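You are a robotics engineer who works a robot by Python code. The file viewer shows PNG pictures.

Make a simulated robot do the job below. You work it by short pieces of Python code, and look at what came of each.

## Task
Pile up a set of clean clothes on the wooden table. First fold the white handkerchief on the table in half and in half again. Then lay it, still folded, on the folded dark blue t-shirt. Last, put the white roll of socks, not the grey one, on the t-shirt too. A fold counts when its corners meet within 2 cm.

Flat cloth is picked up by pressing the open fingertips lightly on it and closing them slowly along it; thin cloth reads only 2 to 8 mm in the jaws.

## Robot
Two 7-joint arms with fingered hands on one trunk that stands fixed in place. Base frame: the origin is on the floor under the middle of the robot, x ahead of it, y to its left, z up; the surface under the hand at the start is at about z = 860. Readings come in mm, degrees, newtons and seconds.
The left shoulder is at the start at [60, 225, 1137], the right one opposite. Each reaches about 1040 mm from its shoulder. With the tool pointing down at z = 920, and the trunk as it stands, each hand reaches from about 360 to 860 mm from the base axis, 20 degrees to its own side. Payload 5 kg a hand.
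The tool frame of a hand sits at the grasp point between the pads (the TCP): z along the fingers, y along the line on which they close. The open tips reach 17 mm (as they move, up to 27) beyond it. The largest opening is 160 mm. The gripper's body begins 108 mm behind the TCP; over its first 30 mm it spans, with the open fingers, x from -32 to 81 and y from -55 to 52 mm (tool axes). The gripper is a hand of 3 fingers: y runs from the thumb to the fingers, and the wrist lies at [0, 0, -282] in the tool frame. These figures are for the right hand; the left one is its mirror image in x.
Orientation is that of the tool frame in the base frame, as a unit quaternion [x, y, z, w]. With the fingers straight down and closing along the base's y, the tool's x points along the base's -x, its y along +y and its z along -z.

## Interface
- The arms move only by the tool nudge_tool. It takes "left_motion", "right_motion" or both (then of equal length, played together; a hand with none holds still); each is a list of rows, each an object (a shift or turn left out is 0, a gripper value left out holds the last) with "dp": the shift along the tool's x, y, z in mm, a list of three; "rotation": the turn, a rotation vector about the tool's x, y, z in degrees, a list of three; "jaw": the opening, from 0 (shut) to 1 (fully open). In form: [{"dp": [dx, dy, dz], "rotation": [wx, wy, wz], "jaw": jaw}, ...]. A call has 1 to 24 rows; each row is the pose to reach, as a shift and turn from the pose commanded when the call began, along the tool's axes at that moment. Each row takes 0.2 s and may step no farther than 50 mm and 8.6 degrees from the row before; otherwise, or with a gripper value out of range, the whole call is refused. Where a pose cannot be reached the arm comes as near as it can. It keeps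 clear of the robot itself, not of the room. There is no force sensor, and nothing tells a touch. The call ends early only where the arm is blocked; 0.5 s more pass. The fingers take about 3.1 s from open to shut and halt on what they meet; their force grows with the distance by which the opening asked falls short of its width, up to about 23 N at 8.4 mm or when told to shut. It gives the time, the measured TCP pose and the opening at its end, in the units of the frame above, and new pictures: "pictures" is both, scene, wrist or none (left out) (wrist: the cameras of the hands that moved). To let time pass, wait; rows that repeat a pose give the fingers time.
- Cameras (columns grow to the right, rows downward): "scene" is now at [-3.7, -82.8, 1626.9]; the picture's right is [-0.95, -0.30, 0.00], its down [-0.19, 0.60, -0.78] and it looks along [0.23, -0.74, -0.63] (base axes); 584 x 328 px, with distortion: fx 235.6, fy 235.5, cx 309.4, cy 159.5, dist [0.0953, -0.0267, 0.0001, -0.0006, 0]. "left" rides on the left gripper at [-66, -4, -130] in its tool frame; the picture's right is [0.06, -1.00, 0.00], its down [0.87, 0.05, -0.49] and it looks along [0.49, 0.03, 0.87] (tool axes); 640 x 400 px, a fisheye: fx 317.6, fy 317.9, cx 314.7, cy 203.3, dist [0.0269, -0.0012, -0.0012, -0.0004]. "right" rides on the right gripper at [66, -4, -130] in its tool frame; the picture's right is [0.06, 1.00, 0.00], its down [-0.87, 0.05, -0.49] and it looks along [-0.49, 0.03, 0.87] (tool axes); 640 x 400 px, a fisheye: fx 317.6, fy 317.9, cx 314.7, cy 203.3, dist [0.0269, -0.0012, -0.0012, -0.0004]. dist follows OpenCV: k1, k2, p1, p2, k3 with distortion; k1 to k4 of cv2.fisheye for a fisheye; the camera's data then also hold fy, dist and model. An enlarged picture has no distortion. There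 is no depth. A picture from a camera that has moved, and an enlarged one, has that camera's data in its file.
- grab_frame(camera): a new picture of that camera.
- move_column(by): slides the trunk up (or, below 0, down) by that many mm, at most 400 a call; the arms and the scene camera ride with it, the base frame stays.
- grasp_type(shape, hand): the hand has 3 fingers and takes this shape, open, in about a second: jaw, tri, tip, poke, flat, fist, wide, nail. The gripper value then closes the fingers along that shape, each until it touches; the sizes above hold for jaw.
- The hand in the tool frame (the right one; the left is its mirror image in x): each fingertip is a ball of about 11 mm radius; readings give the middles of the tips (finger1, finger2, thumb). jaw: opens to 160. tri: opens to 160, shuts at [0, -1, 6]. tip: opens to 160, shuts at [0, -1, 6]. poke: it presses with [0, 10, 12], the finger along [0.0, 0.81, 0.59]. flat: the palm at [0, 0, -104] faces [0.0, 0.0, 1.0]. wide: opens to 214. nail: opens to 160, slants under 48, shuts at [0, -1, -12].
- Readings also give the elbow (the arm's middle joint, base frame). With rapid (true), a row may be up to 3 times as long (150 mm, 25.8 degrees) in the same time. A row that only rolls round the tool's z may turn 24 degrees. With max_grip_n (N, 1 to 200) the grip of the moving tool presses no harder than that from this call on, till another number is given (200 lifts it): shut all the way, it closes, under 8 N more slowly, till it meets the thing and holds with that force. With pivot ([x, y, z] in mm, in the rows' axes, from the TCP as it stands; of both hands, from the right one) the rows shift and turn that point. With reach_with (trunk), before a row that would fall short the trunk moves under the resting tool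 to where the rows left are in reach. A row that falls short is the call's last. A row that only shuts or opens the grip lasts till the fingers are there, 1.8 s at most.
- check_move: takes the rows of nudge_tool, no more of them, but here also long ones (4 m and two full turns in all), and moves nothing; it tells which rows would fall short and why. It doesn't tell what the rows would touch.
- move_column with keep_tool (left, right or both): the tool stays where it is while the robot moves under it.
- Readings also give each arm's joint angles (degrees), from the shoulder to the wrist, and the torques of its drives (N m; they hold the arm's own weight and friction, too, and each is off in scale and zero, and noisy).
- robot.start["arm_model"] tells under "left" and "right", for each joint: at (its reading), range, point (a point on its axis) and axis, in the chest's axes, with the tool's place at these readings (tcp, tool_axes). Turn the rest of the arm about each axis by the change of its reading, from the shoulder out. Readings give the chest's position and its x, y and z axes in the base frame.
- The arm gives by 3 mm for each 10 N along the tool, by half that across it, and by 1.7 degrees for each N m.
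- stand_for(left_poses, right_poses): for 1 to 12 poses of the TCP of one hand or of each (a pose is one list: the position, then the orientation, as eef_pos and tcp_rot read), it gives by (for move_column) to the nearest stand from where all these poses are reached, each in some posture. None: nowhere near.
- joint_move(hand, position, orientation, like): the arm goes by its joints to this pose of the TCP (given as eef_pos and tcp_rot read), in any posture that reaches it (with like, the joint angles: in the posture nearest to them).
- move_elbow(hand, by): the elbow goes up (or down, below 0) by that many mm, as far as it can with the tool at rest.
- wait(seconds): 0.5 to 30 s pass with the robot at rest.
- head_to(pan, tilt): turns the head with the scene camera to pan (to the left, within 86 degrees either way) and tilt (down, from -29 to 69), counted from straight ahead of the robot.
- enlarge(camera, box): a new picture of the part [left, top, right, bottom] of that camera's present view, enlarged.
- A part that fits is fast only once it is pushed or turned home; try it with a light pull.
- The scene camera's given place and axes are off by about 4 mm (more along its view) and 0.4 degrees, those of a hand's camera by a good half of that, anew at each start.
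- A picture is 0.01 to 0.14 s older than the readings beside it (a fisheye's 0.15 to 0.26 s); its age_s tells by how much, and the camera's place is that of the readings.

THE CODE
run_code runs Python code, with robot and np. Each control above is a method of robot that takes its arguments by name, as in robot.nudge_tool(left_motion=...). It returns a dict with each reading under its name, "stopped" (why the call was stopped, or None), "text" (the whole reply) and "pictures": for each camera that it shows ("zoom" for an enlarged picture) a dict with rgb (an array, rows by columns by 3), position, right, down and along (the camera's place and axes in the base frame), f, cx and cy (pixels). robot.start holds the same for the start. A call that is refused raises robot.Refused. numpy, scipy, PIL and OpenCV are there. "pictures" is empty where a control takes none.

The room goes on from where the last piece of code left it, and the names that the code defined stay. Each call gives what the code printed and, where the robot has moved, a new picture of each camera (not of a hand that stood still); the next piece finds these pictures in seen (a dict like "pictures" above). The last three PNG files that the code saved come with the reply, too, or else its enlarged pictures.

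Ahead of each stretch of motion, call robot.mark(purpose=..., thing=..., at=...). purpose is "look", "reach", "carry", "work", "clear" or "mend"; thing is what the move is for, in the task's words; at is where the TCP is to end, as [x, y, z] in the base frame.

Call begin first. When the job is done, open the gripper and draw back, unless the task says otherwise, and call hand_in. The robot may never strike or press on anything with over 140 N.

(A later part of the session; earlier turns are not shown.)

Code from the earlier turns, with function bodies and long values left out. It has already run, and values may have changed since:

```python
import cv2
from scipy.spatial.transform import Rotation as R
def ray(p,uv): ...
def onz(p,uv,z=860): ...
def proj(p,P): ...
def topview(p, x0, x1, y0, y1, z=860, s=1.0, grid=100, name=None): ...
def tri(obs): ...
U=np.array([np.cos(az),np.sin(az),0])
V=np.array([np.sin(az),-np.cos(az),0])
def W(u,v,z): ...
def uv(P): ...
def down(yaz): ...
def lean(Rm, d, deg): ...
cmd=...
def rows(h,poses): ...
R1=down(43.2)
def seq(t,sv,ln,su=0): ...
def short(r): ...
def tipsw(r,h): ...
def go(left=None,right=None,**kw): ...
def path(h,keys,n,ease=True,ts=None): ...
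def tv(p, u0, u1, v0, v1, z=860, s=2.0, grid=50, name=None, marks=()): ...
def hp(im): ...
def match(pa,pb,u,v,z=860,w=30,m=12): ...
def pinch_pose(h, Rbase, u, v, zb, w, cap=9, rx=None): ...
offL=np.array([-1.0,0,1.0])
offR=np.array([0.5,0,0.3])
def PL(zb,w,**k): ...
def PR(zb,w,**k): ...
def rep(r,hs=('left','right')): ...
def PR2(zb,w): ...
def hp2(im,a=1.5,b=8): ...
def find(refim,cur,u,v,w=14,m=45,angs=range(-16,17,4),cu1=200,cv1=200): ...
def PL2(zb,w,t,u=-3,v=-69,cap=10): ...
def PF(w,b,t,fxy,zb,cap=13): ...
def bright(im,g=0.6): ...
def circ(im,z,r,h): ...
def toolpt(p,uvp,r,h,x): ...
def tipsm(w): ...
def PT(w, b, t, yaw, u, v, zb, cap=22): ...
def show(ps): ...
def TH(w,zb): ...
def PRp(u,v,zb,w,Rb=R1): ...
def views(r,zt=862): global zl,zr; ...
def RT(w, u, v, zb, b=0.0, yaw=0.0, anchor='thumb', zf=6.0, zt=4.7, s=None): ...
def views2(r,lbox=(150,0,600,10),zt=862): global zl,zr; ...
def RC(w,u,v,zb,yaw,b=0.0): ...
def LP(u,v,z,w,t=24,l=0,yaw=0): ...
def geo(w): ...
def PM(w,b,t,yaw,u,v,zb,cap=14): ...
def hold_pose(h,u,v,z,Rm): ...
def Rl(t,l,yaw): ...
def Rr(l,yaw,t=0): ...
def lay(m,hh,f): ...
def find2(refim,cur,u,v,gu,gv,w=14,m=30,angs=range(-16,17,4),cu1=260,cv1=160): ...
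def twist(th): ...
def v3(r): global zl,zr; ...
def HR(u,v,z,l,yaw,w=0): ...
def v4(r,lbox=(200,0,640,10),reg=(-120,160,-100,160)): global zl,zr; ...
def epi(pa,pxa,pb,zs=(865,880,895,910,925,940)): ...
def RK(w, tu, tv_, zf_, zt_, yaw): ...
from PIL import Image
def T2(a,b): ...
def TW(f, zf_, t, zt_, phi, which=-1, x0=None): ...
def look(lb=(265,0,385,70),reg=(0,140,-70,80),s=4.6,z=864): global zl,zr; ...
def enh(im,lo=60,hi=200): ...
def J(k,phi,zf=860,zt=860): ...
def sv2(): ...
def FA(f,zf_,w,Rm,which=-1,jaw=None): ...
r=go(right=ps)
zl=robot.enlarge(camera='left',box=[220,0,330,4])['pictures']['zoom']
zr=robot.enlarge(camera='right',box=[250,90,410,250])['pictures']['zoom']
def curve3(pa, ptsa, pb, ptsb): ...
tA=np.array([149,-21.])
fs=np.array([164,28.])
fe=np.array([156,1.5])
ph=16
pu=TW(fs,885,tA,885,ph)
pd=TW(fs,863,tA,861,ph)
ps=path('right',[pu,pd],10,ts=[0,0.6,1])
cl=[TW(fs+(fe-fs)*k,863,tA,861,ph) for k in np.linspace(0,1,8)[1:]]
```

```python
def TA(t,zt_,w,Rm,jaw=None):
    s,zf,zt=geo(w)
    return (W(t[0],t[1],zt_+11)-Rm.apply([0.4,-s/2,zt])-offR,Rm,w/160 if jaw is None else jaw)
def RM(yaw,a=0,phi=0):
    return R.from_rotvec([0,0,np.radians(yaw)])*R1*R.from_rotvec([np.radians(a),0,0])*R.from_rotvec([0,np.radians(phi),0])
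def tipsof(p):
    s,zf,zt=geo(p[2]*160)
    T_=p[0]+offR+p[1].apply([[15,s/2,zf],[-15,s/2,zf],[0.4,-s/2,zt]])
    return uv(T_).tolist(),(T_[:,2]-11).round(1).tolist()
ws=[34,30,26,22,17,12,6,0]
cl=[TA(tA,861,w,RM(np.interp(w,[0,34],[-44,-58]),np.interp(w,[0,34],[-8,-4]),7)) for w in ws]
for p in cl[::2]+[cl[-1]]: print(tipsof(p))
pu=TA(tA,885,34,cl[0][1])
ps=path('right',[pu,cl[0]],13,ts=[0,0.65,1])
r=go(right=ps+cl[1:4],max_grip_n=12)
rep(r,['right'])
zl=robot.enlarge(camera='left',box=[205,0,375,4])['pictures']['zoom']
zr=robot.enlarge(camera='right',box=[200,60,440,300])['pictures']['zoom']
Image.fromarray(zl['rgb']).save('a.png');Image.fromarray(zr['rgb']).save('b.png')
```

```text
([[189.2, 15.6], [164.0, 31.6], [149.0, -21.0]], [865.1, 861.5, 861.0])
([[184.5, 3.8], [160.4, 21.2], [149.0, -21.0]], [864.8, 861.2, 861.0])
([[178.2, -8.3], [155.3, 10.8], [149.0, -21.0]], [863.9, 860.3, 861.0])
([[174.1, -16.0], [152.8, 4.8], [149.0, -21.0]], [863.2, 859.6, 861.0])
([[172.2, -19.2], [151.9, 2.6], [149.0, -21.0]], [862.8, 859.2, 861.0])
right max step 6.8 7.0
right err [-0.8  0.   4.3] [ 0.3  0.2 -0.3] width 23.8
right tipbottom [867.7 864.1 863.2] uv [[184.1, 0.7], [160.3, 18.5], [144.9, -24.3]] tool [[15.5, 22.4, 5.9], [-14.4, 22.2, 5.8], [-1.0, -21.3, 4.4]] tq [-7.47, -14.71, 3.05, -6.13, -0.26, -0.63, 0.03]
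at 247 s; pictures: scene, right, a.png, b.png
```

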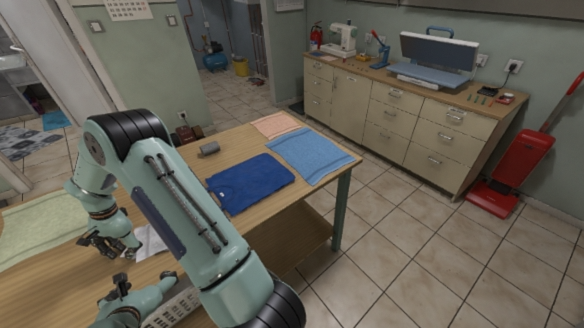

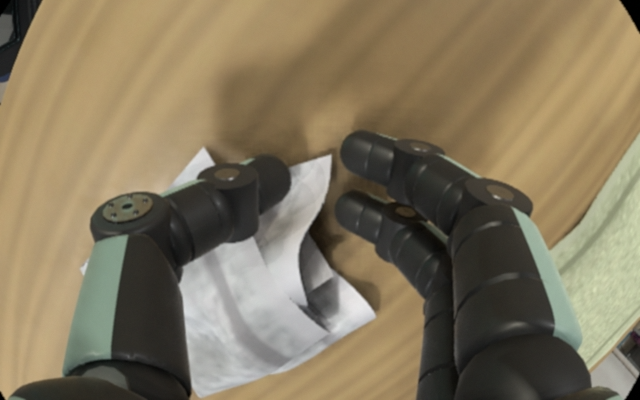

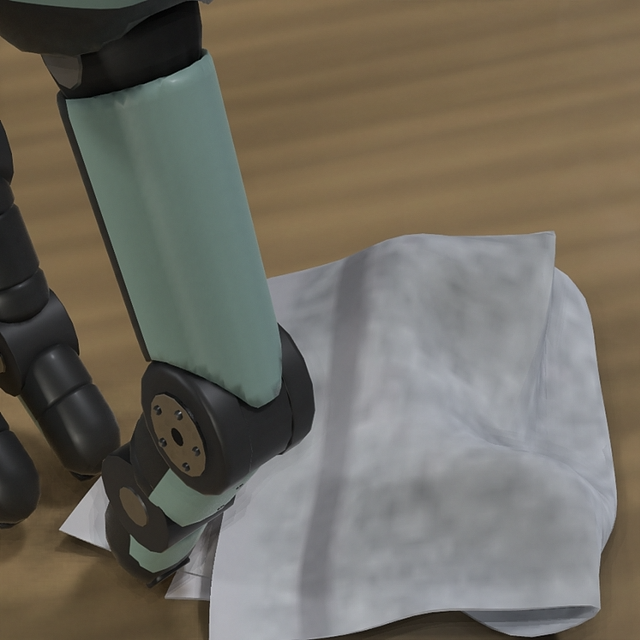

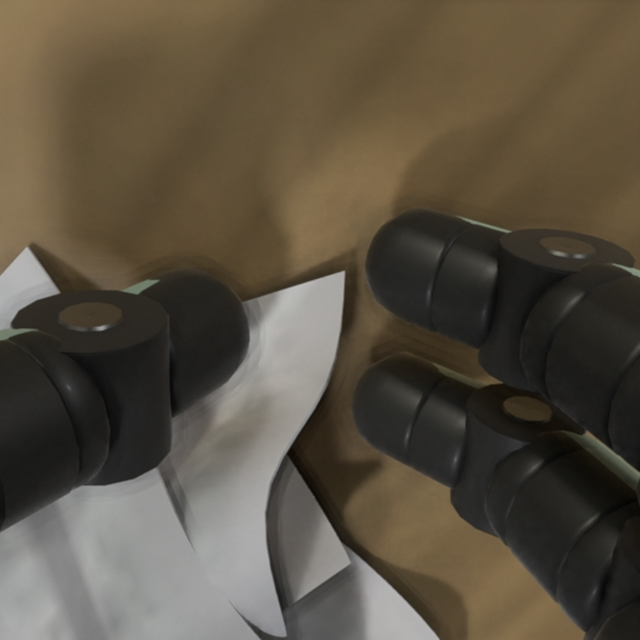

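```python
ws=[17,12,7,2,0,0,0]
cl=[TA(tA,862.5,w,RM(np.interp(w,[0,22],[-48,-53]),-5,6)) for w in ws]
r=go(right=cl,max_grip_n=12)
rep(r,['right'])
ps=path('right',[TA(tA+[-6,-2],888,0,RM(-46,-3,3))],4)
r=go(right=ps)
rep(r,['right'])
zl=robot.enlarge(camera='left',box=[205,0,385,4])['pictures']['zoom']
zr=robot.enlarge(camera='right',box=[160,60,480,380])['pictures']['zoom']
Image.fromarray(zl['rgb']).save('a.png');Image.fromarray(zr['rgb']).save('b.png')
```

```text
right err [ 3. -1.  6.] [-0.4 -0.2 -0. ] width 0.0
right tipbottom [865.8 862.7 865.3] uv [[170.1, -18.8], [150.9, 4.2], [150.5, -17.3]] tool [[15.0, 3.9, 6.6], [-14.9, 7.8, 7.1], [-0.5, -8.1, 4.5]] tq [-6.88, -13.47, 3.46, -4.21, -0.4, 0.47, 0.11]
right max step 8.1 1.2
right err [0.6 0.5 1.2] [ 0.3 -0.2 -0.3] width 0.0
right tipbottom [885.  883.4 885.9] uv [[163.3, -25.5], [144.5, -0.6], [143.7, -22.0]] tool [[15.9, 2.9, 7.0], [-14.9, 7.8, 7.1], [-0.5, -8.1, 4.5]] tq [-9.47, -16.79, 4.34, -8.14, -0.16, 0.35, -0.01]
at 251 s; pictures: scene, right, a.png, b.png
```

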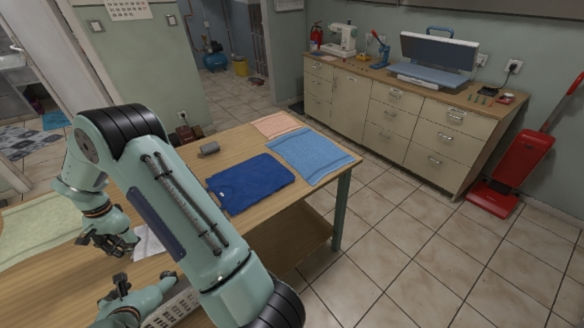

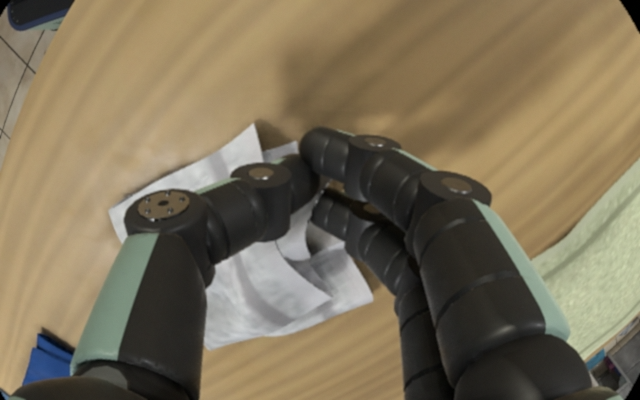

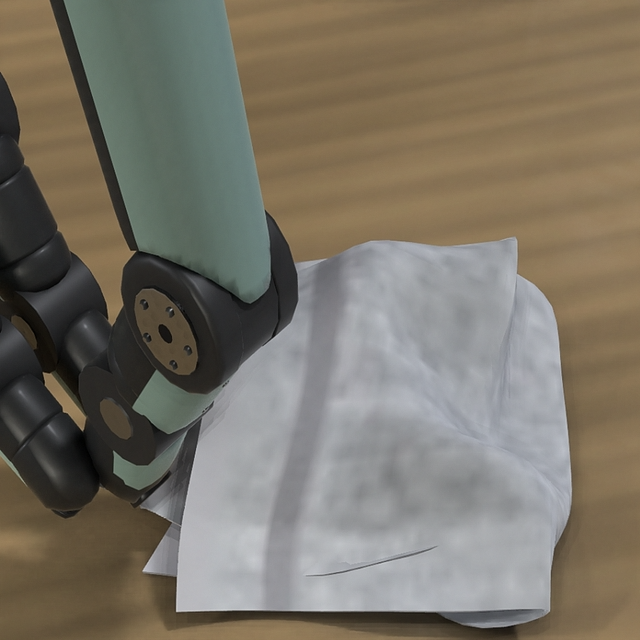

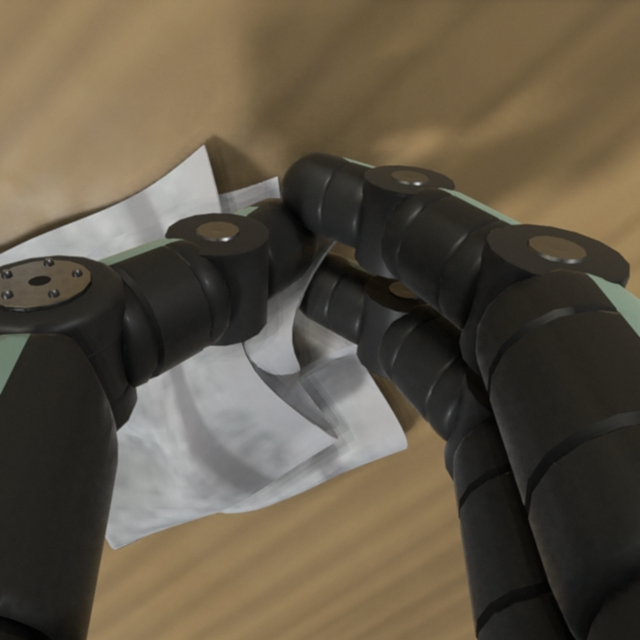

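```python
robot.mark(purpose='mend',thing='upper half of the white handkerchief',at=list(map(float,HR(40,-55,985,0,-45)[0])))
ps=path('right',[HR(125,-24,945,0,-45),HR(85,-40,978,0,-45),HR(40,-55,985,0,-45)],12)
print(robot.check_move(right_motion=rows('right',ps))['text'][:200])
r=go(right=ps)
rep(r,['right'])
zl=robot.enlarge(camera='left',box=[220,0,500,4])['pictures']['zoom']
zr=robot.enlarge(camera='right',box=[160,20,540,380])['pictures']['zoom']
Image.fromarray(zl['rgb']).save('a.png');Image.fromarray(zr['rgb']).save('b.png')
```

```text
right max step 17.9 1.2
every row is in reach
right fingertips at the last pose, as now bent (base frame): [[494.0, -514.0, 982.0], [498.0, -544.0, 982.0], [482.0, -529.0, 984.0]]
right err [0.5 0.7 0.4] [-0.1  0.1  0. ] width 0.0
right tipbottom [970.6 970.5 973.1] uv [[53.7, -64.7], [35.4, -39.4], [34.4, -60.9]] tool [[15.9, 2.9, 7.0], [-14.9, 7.8, 7.1], [-0.5, -8.1, 4.5]] tq [-7.62, -13.04, 4.51, -7.69, -0.2, 0.23, 0.13]
at 255 s; pictures: scene, right, a.png, b.png
```

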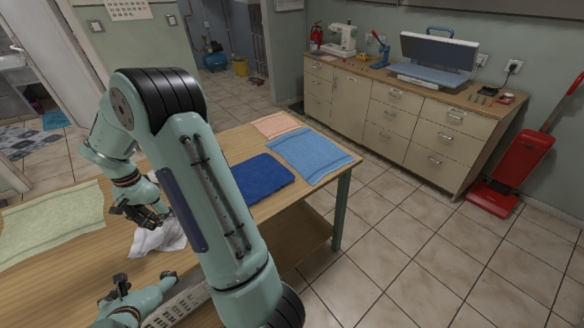

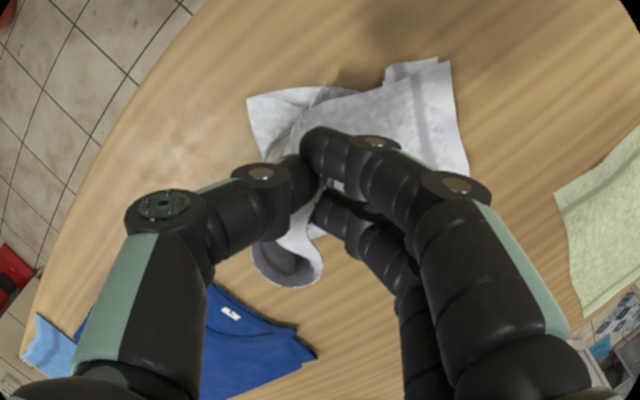

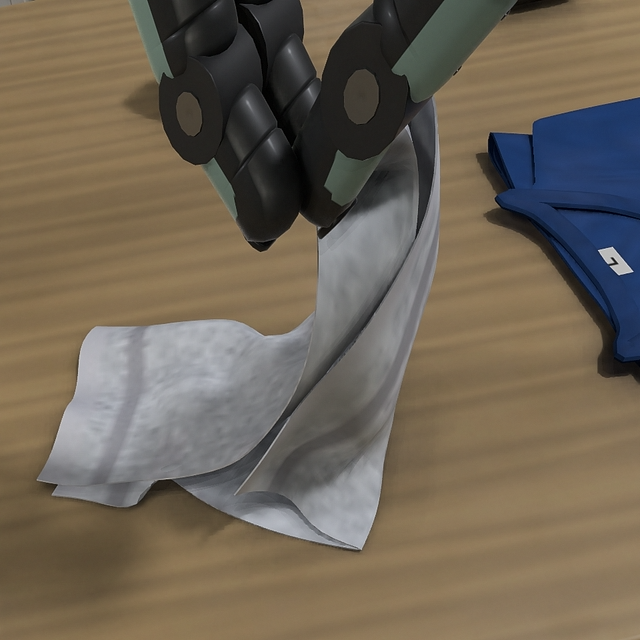

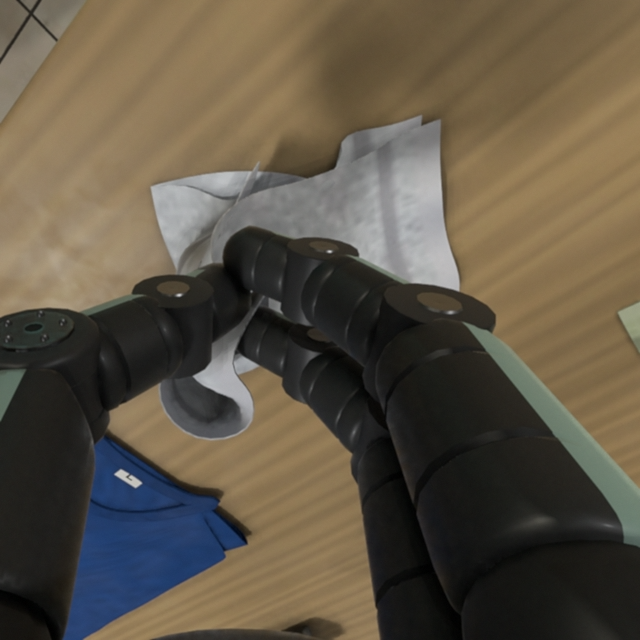

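```python
for nm,a,b in [('D',(235,493),(259,161)),('B',(37,480),(440,121)),('C',(52,495),(421,116)),('F',(362,549),(151,186)),('kink',(132,506),(345,140))]:
    print(nm,T2(a,b))
curve3(zr,[(259,161),(248,180),(235,203)],zl,[(235,493),(290,420),(345,350),(415,240),(437,130)])
zs=robot.enlarge(camera='scene',box=[115,190,205,275])['pictures']['zoom']
zl2=robot.enlarge(camera='left',box=[280,0,420,30])['pictures']['zoom']
Image.fromarray(zs['rgb']).save('a.png');Image.fromarray(enh(zl2['rgb'],30,200)).save('b.png')
zr2=robot.enlarge(camera='right',box=[230,40,480,200])['pictures']['zoom'];Image.fromarray(enh(zr2['rgb'],30,200)).save('c.png')
```

```text
D ([69.6, -76.9], np.float64(882.9), [1.1, 1.1])
B ([158.6, -24.0], np.float64(864.7), [0.3, 0.3])
C ([152.8, -32.1], np.float64(861.3), [0.3, 0.3])
F ([13.1, -106.1], np.float64(863.4), [1.2, 1.2])
kink ([114.1, -50.0], np.float64(861.2), [0.5, 0.5])
[259 161] [ 69.6 -76.9] 882.9 [1.1, 1.1] 0.0
[248 180] [ 60.6 -74. ] 889.5 [0.1, 0.1] 0.28
[235 203] [ 49.3 -71.6] 902.0 [0.0, 0.0] 0.75
at 255 s; pictures: a.png, b.png, c.png
```

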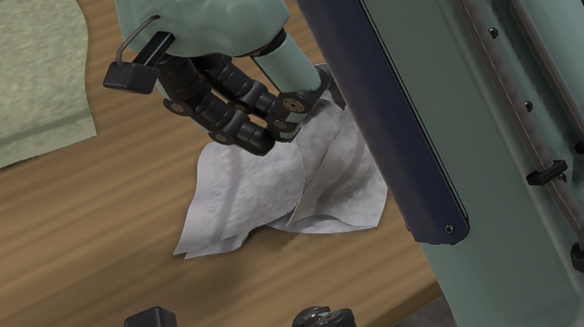

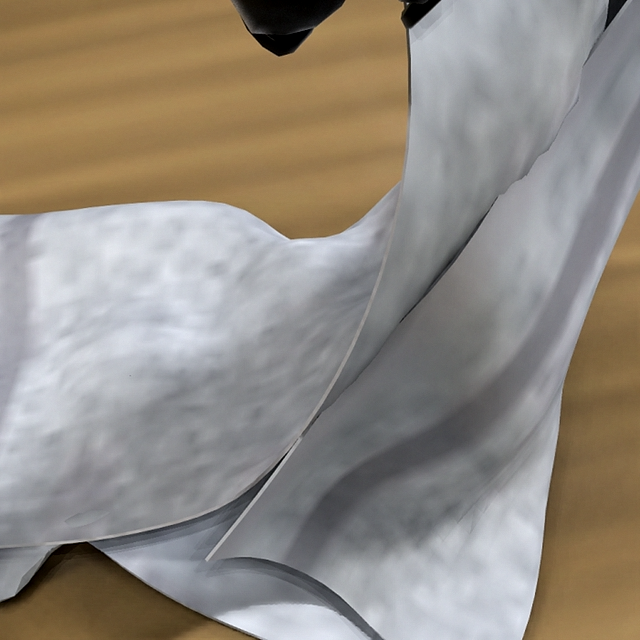

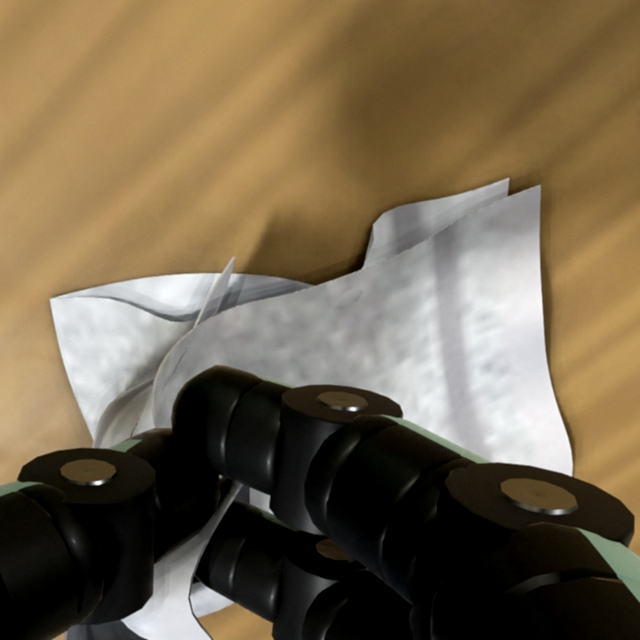

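```python
robot.mark(purpose='mend',thing='upper half of the white handkerchief',at=list(map(float,HR(-45,-92,962,0,-45)[0])))
ps=path('right',[HR(0,-74,982,0,-45),HR(-45,-92,962,0,-45)],8)
print(robot.check_move(right_motion=rows('right',ps))['text'][:200])
r=go(right=ps)
rep(r,['right'])
zl=robot.enlarge(camera='left',box=[240,0,600,4])['pictures']['zoom']
zr=robot.enlarge(camera='right',box=[160,20,540,380])['pictures']['zoom']
Image.fromarray(zl['rgb']).save('a.png');Image.fromarray(zr['rgb']).save('b.png')
```

```text
right max step 15.5 0.0
every row is in reach
right fingertips at the last pose, as now bent (base frame): [[406.0, -545.0, 959.0], [410.0, -576.0, 959.0], [395.0, -560.0, 961.0]]
right err [ 1.  -0.2  0. ] [-0.1  0.1  0. ] width 0.0
right tipbottom [947.2 947.1 949.7] uv [[-31.5, -100.7], [-49.8, -75.5], [-50.9, -96.9]] tool [[15.9, 2.9, 7.0], [-14.9, 7.8, 7.1], [-0.5, -8.1, 4.5]] tq [-5.21, -11.28, 4.21, -6.9, -0.14, 0.17, 0.12]
at 257 s; pictures: scene, right, a.png, b.png
```

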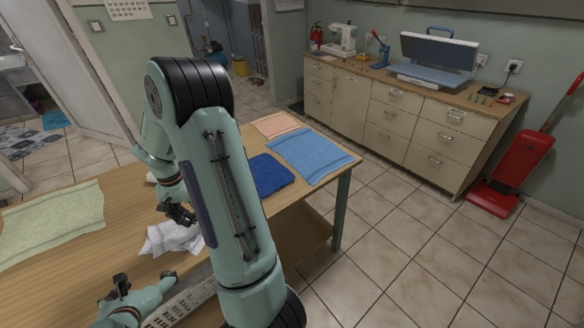

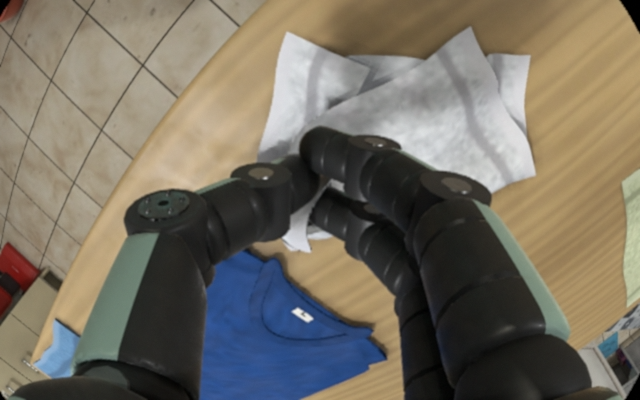

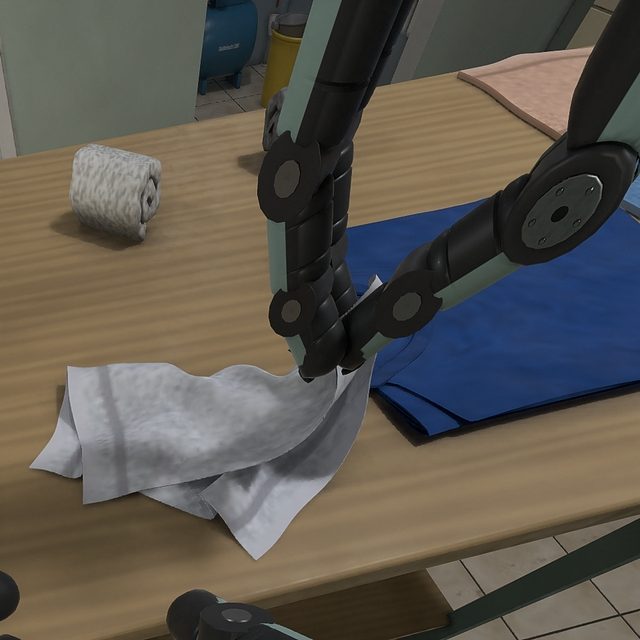

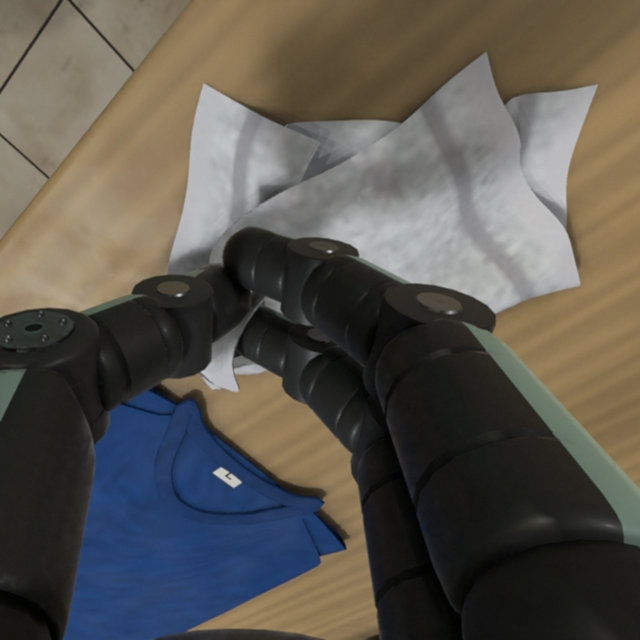

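```python
for nm,a,b in [('D',(257,559),(205,83)),('B',(84,503),(486,53)),('C',(29,467),(597,85)),('Eb',(67,367),(579,286)),('Z',(200,493),(322,143)),('Et',(375,275),(238,390))]:
    print(nm,T2(a,b))
zs=robot.enlarge(camera='scene',box=[120,190,230,275])['pictures']['zoom']
Image.fromarray(zs['rgb']).save('a.png')
tv(zr,-220,200,-200,160,z=862,s=1.8,grid=50,name='c.png',marks=uv(tipsw(r,'right')));
```

```text
D ([-9.8, -158.9], np.float64(863.6), [0.7, 0.7])
B ([97.3, -81.0], np.float64(864.6), [0.2, 0.2])
C ([132.9, -32.6], np.float64(863.1), [0.3, 0.3])
Eb ([83.4, 59.0], np.float64(874.8), [0.7, 0.7])
Z ([15.8, -102.1], np.float64(874.0), [0.3, 0.3])
Et ([-68.2, -68.2], np.float64(967.0), [0.1, 0.1])
at 257 s; pictures: a.png, c.png
```

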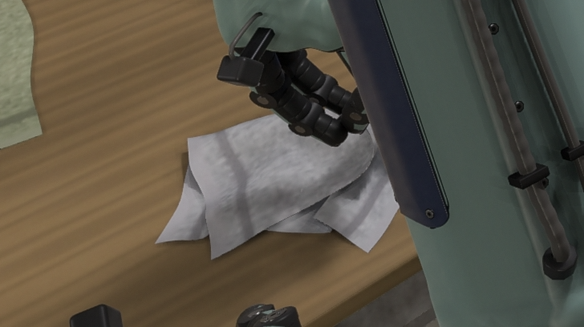

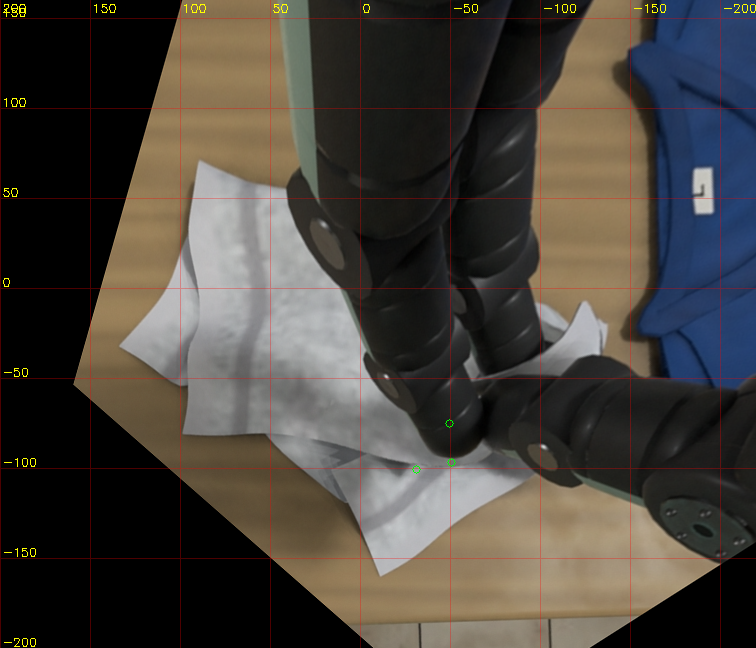

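```python
robot.mark(purpose='mend',thing='upper half of the white handkerchief',at=list(map(float,HR(-108,-100,884,0,15)[0])))
ps=path('right',[HR(-82,-98,925,0,-12),HR(-108,-100,884,0,15)],11)
op=[HR(-110,-100,885,0,15,w=10),HR(-112,-100,888,0,15,w=20),HR(-113,-100,896,0,15,w=30),HR(-112,-100,912,0,12,w=38),HR(-106,-98,932,0,8,w=44),HR(-96,-94,950,0,2,w=48)]
print(robot.check_move(right_motion=rows('right',ps+op))['text'][:200])
r=go(right=ps+op)
rep(r,['right'])
zl=robot.enlarge(camera='left',box=[240,0,600,4])['pictures']['zoom']
zr=robot.enlarge(camera='right',box=[160,20,600,400])['pictures']['zoom']
Image.fromarray(zl['rgb']).save('a.png');Image.fromarray(zr['rgb']).save('b.png')
tv(zr,-220,200,-200,160,z=862,s=1.8,grid=50,name='c.png',marks=uv(tipsw(r,'right')));
```

```text
right max step 12.0 7.2
every row is in reach
right fingertips at the last pose, as now bent (base frame): [[356.0, -581.0, 947.0], [380.0, -599.0, 947.0], [359.0, -599.0, 949.0]]
right err [0.7 0.4 0.1] [-0.  -0.4  0. ] width 30.8
right tipbottom [936.2 937.2 937.5] uv [[-70.2, -111.0], [-68.6, -80.6], [-123.5, -93.6]] tool [[16.0, 25.9, 6.1], [-14.5, 26.4, 5.3], [0.4, -28.0, 4.7]] tq [-6.16, -12.82, 4.6, -7.25, -0.38, 0.27, 0.08]
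at 261 s; pictures: scene, right, a.png, b.png, c.png
```

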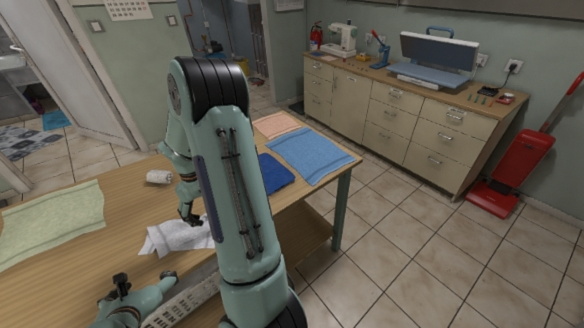

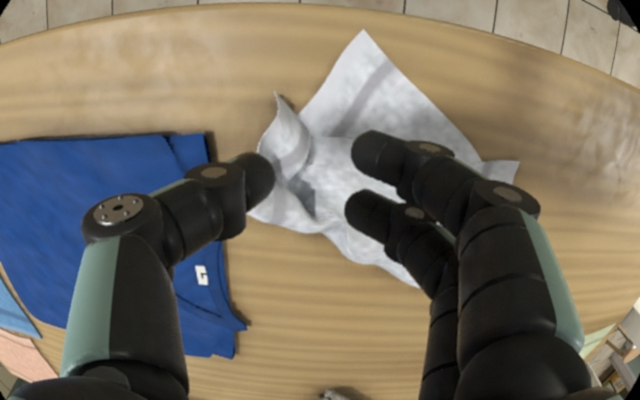

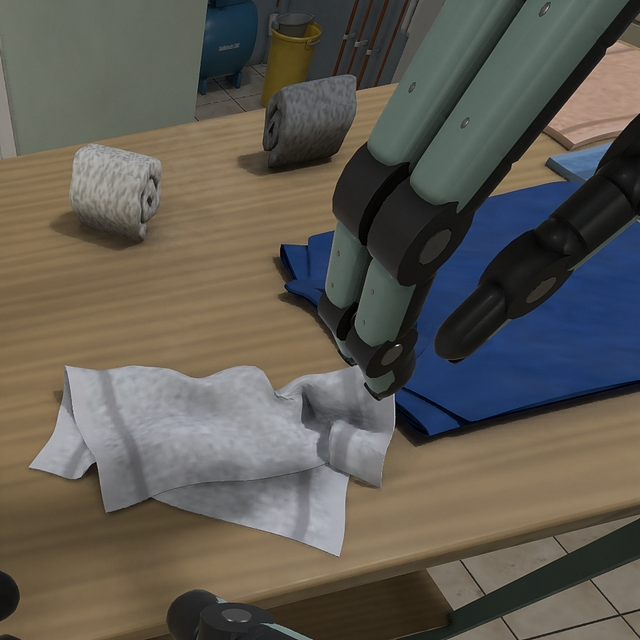

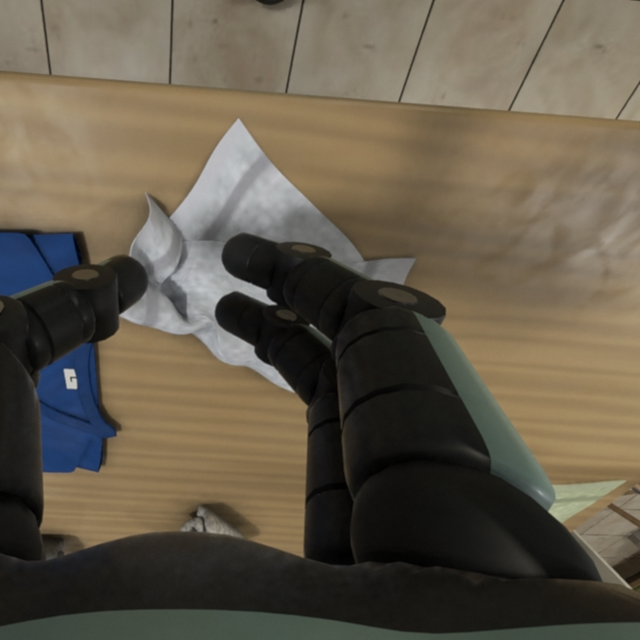

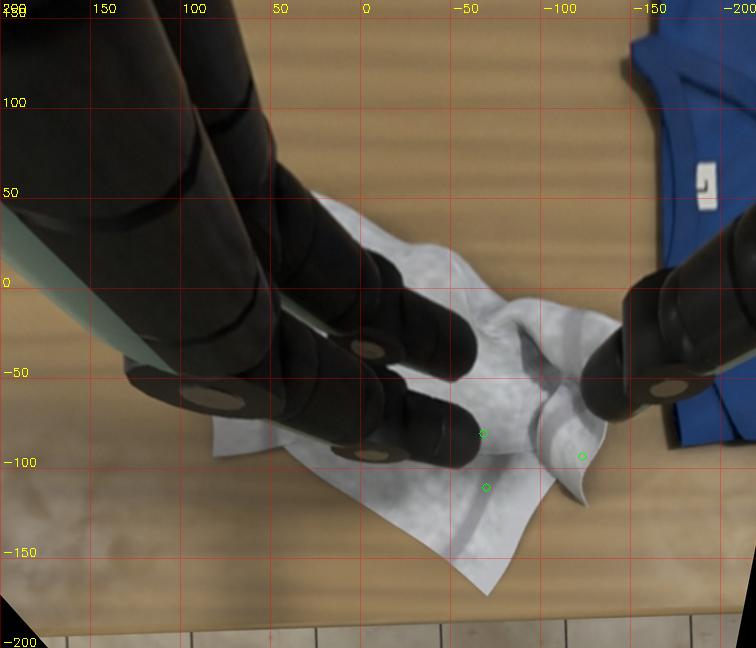

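```python
f0=np.array([121,-31.]);t0=np.array([76,-85.]);ph=6
pu=TW(f0,900,t0,900,ph);print(TW.info)
robot.mark(purpose='reach',thing='left corners of the half-folded white handkerchief',at=list(map(float,pu[0])))
ps=path('right',[HR(10,-75,955,0,-20,w=50),pu],12)
print(robot.check_move(right_motion=rows('right',ps))['text'][:200])
r=go(right=ps)
rep(r,['right'])
zl=robot.enlarge(camera='left',box=[240,0,600,4])['pictures']['zoom']
zr=robot.enlarge(camera='right',box=[60,20,500,400])['pictures']['zoom']
Image.fromarray(zl['rgb']).save('a.png');Image.fromarray(zr['rgb']).save('b.png')
tv(zr,-20,170,-140,40,z=863,s=3.6,grid=10,name='c.png',marks=[f0,t0]);
```

```text
(array([ 47.1, -37.7,  -2.3]), array([139.1, -54.7]), np.float64(903.1))
right max step 22.2 4.6
every row is in reach
right fingertips at the last pose, as now bent (base frame): [[560.0, -462.0, 914.0], [563.0, -491.0, 911.0], [496.0, -483.0, 911.0]]
right err [-0.   0.2 -0.2] [0.1 0.3 0.1] width 47.1
right tipbottom [901.8 897.9 899.8] uv [[138.2, -55.7], [122.1, -30.9], [74.4, -86.8]] tool [[14.9, 33.4, 6.5], [-14.9, 35.7, 7.3], [0.7, -36.1, 4.5]] tq [-7.93, -15.5, 4.64, -7.14, 0.07, 0.24, 0.1]
at 264 s; pictures: scene, right, a.png, b.png, c.png
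```

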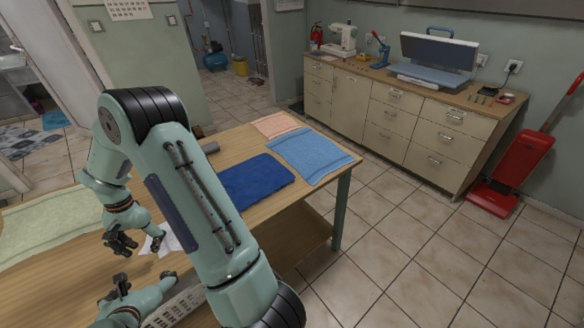

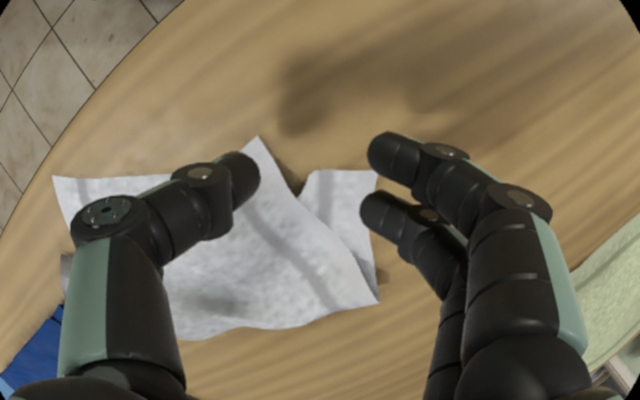

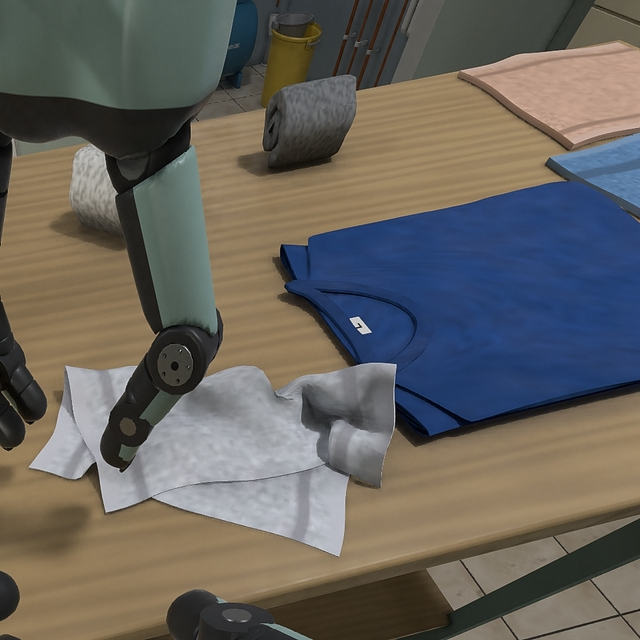

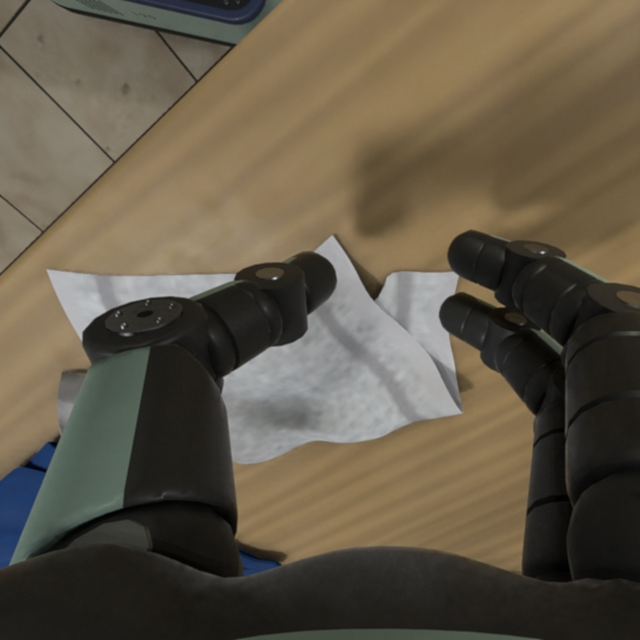

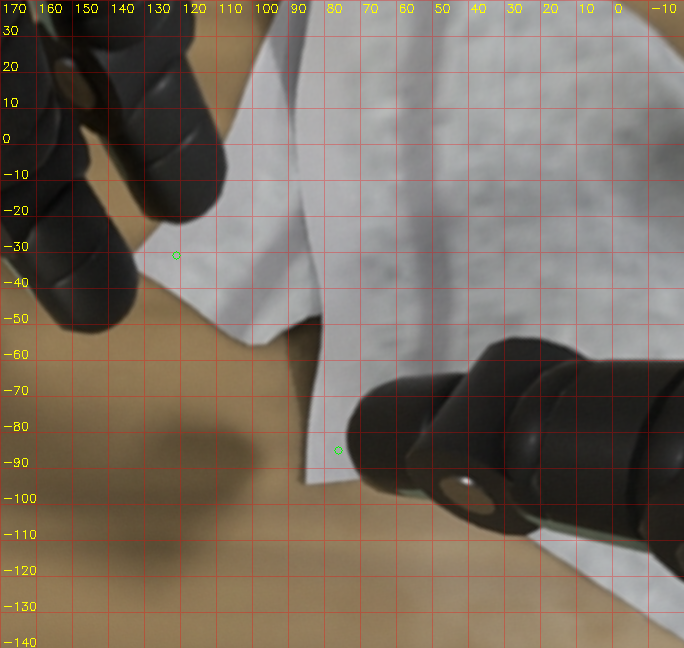

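```python
def LF(u,v,z,w,t=45,yaw=0,l=0):
    # centre of the left hand's lower finger at (u,v,z)
    Ry=R.from_rotvec([0,0,np.radians(yaw)]);Rm=Ry*lean(R1,-V,t)
    if l: Rm=lean(Rm,Ry.apply(U),l)
    s,zf,zt=geo(w)
    return (W(u,v,z)-Rm.apply([15,s/2,zf])-offL,Rm,w/160)
lu=LF(-62,-151,895,50,45,-15);ld=LF(-62,-151,871.5,50,45,-15)
pd=TW(f0,859.8,t0,859.8,ph)
robot.mark(purpose='reach',thing='corners of the half-folded white handkerchief',at=list(map(float,pd[0])))
pl_=path('left',[LF(10,-185,930,54,48,-13),lu,ld],14,ts=[0,0.4,0.75,1])
pr_=path('right',[pd],14)
print(robot.check_move(left_motion=rows('left',pl_),right_motion=rows('right',pr_))['text'][:600])
r=go(left=pl_,right=pr_)
rep(r)
zl=robot.enlarge(camera='left',box=[60,0,560,300])['pictures']['zoom']
zr=robot.enlarge(camera='right',box=[20,20,500,400])['pictures']['zoom']
Image.fromarray(zl['rgb']).save('a.png');Image.fromarray(zr['rgb']).save('b.png')
```

```text
left max step 28.6 1.0
right max step 3.8 0.0
every row is in reach
left fingertips at the last pose, as now bent (base frame): [[364.0, -546.0, 892.0], [354.0, -527.0, 871.0], [286.0, -575.0, 882.0]]
right fingertips at the last pose, as now bent (base frame): [[562.0, -461.0, 874.0], [566.0, -491.0, 871.0], [494.0, -483.0, 871.0]]
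left err [-2.  -0.4  3.6] [-0.1 -0.6  0. ] width 49.9
right err [-0.  -0.1  2.8] [-0.   0.2  0. ] width 47.9
left tipbottom [884.6 863.6 873.6] uv [[-67.9, -131.4], [-63.8, -150.8], [-136.3, -160.3]] tool [[-14.5, 36.3, 5.6], [14.3, 35.1, 6.2], [0.1, -37.3, 5.6]] tq [-3.2, -24.97, 7.7, -5.68, -0.46, -0.15, 0.03]
right tipbottom [864.6 860.8 862.9] uv [[138.0, -55.5], [121.8, -30.6], [72.7, -86.0]] tool [[14.9, 33.4, 6.5], [-14.9, 35.7, 7.3], [-0.7, -37.0, 4.0]] tq [-7.16, -14.05, 4.03, -5.46, -0.23, -0.29, 0.12]
at 267 s; pictures: scene, right, left, a.png, b.png
```

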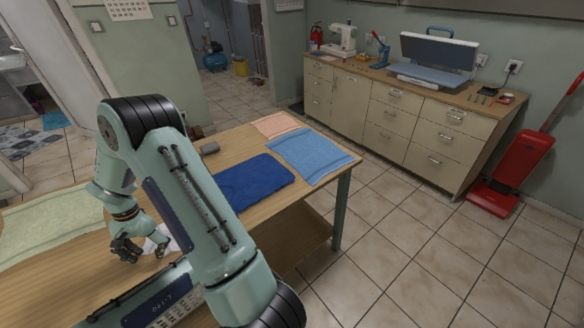

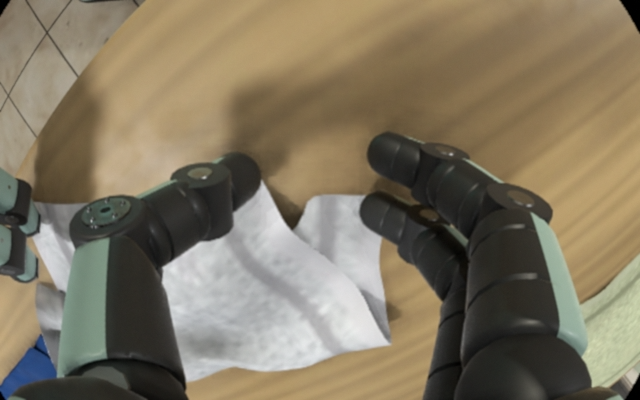

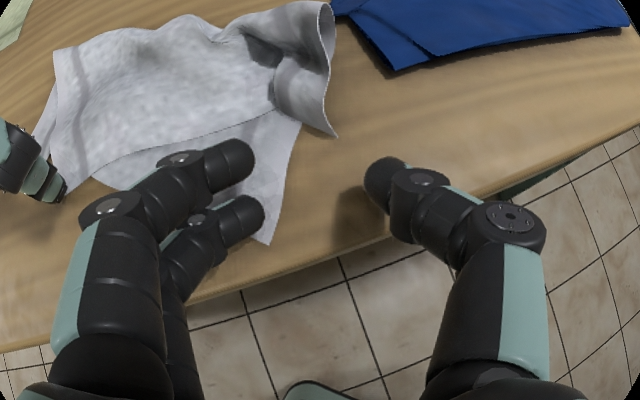

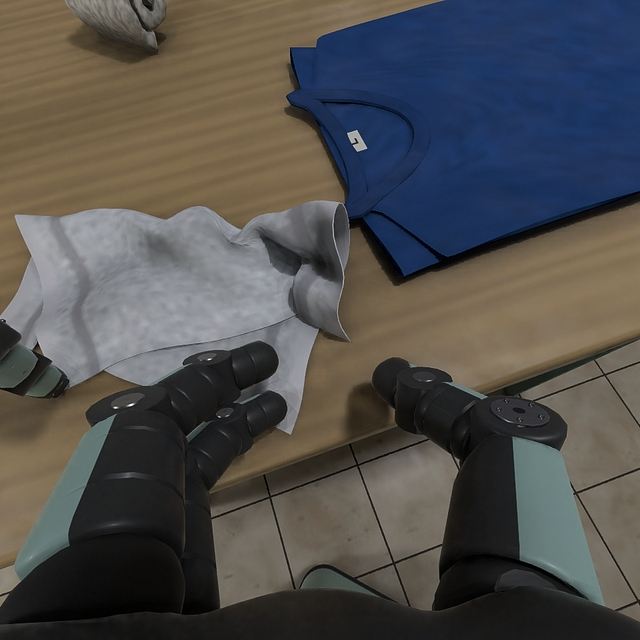

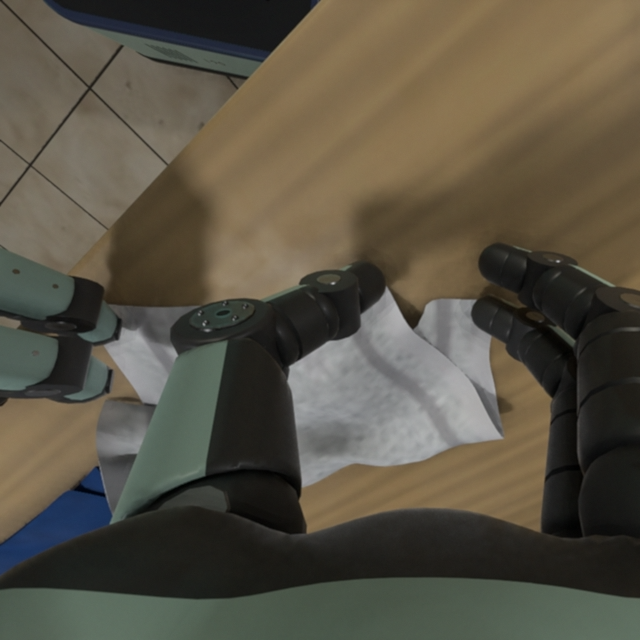

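```python
f1_=np.array([147,-13.]);t1_=np.array([118,-55.])
robot.mark(purpose='work',thing='fold the white handkerchief (straighten the first fold)',at=list(map(float,TW(f1_,860,t1_,860,ph)[0])))
ps=[TW(f0+(f1_-f0)*k,859.8,t0+(t1_-t0)*k,860,ph) for k in np.linspace(0,1,8)[1:]]
print([round(p[2]*160,1) for p in ps])
r=go(right=ps)
rep(r)
zl=robot.enlarge(camera='left',box=[0,0,400,300])['pictures']['zoom']
zr=robot.enlarge(camera='right',box=[20,20,500,400])['pictures']['zoom']
Image.fromarray(zl['rgb']).save('a.png');Image.fromarray(zr['rgb']).save('b.png')
tv(zr,20,210,-120,100,z=863,s=3.2,grid=10,name='c.png',marks=uv(tipsw(r,'right')));
```

```text
[np.float64(44.4), np.float64(41.8), np.float64(39.3), np.float64(37.3), np.float64(35.3), np.float64(33.3), np.float64(31.3)]
right err [-0.2 -0.5  4.4] [-0.2  0.7  0. ] width 29.4
left tipbottom [884.7 863.8 873.6] uv [[-68.2, -131.7], [-64.1, -151.1], [-136.6, -160.6]] tool [[-14.5, 36.3, 5.6], [14.3, 35.1, 6.2], [0.1, -37.3, 5.6]] tq [-2.35, -24.34, 7.42, -5.89, -0.26, -0.19, -0.01]
right tipbottom [865.6 862.3 864.4] uv [[162.5, -38.1], [144.7, -13.5], [116.3, -55.4]] tool [[14.8, 21.9, 6.1], [-15.7, 23.0, 6.3], [0.1, -25.1, 3.7]] tq [-7.99, -14.11, 5.12, -6.02, 0.12, -0.02, 0.02]
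at 269 s; pictures: scene, right, a.png, b.png, c.png
```

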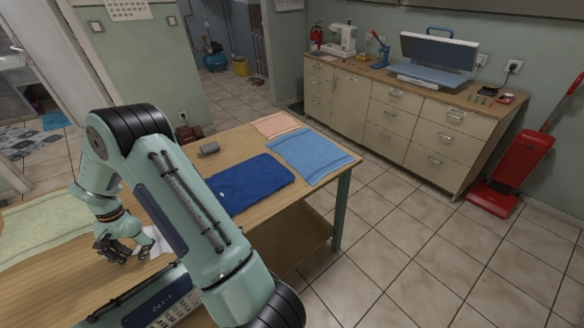

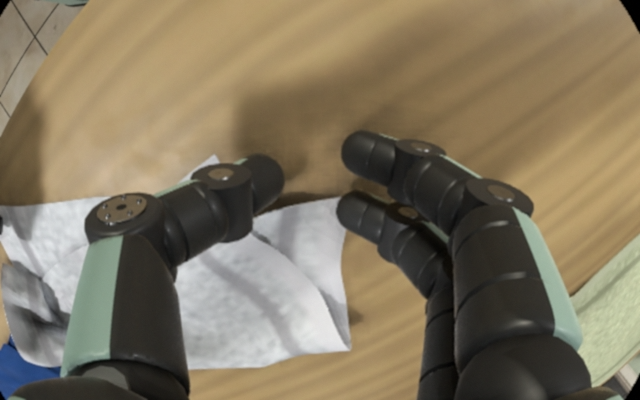

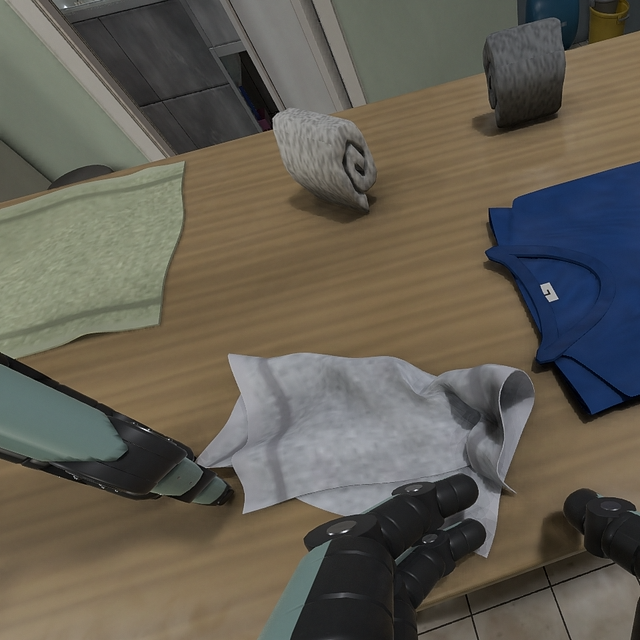

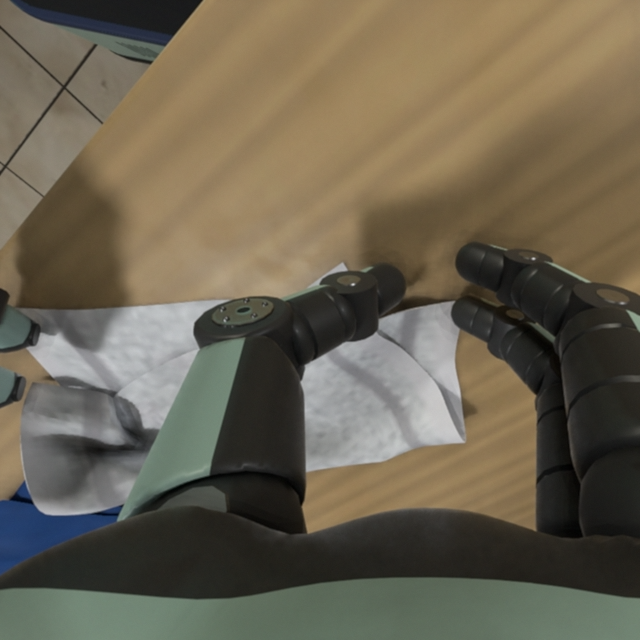

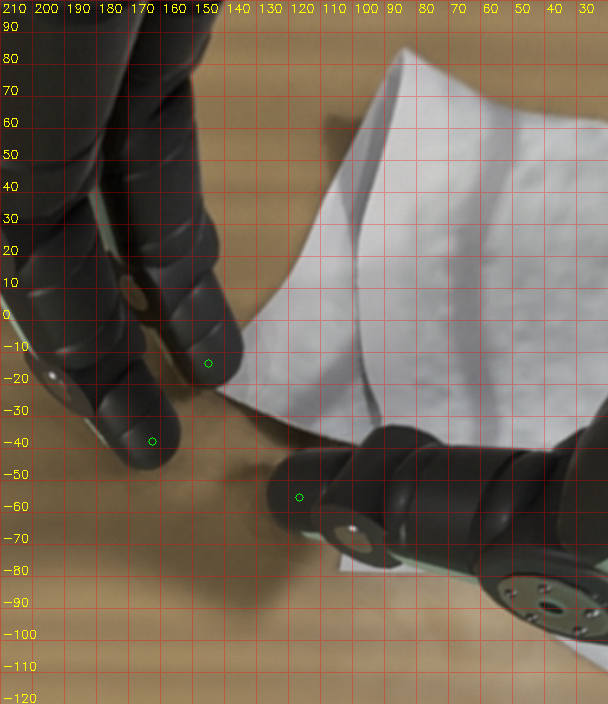

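```python
Rd=RM(-34,0.3,0)
print(tipsof(TA((131,-20),860,110,Rd)))
cur=tipsof(tuple(cmd['right']));print(cur)
robot.mark(purpose='work',thing='fold the white handkerchief (straighten the first fold)',at=list(map(float,TA((146,-10),860,110,Rd)[0])))
k1=TA((119,-50),874,45,RM(-37,-2,4));k2=TA((130,-21),876,110,Rd);k3=TA((130,-21),859.5,110,Rd)
ps=path('right',[k1,k2,k3],14,ts=[0,0.15,0.7,1],ease=False)
dr=[TA(np.array([130,-21])+k*np.array([16,10.5]),859.7,110,Rd) for k in (0.15,0.4,0.7,1)]
r=go(right=ps+dr)
rep(r)
zl=robot.enlarge(camera='left',box=[0,0,400,300])['pictures']['zoom']
zr=robot.enlarge(camera='right',box=[0,20,440,400])['pictures']['zoom']
Image.fromarray(zl['rgb']).save('a.png');Image.fromarray(zr['rgb']).save('b.png')
tv(zr,20,210,-120,100,z=863,s=3.2,grid=10,name='c.png',marks=uv(tipsw(r,'right')));
```

```text
([[248.6, 41.7], [231.8, 66.6], [131.0, -20.0]], [858.1, 858.1, 860.0])
([[165.3, -36.6], [147.0, -13.0], [118.0, -55.0]], [862.9, 859.8, 860.0])
right max step 10.9 1.2
right err [-0.3  0.1  2.9] [ 0.  -0.3 -0.1] width 108.8
left tipbottom [884.5 863.8 873.6] uv [[-68.5, -131.4], [-62.7, -152.0], [-136.8, -160.5]] tool [[-14.5, 36.3, 5.6], [15.2, 36.4, 5.0], [0.1, -37.3, 5.6]] tq [-2.37, -23.89, 7.54, -6.7, -0.36, -0.1, -0.07]
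right tipbottom [860.7 860.4 862. ] uv [[263.1, 51.1], [247.3, 76.4], [144.0, -11.5]] tool [[14.7, 66.2, 6.0], [-15.1, 67.3, 6.3], [-0.2, -67.5, 4.7]] tq [-10.96, -16.55, 4.47, -7.6, -0.06, -0.09, 0.12]
at 273 s; pictures: scene, right, a.png, b.png, c.png
```

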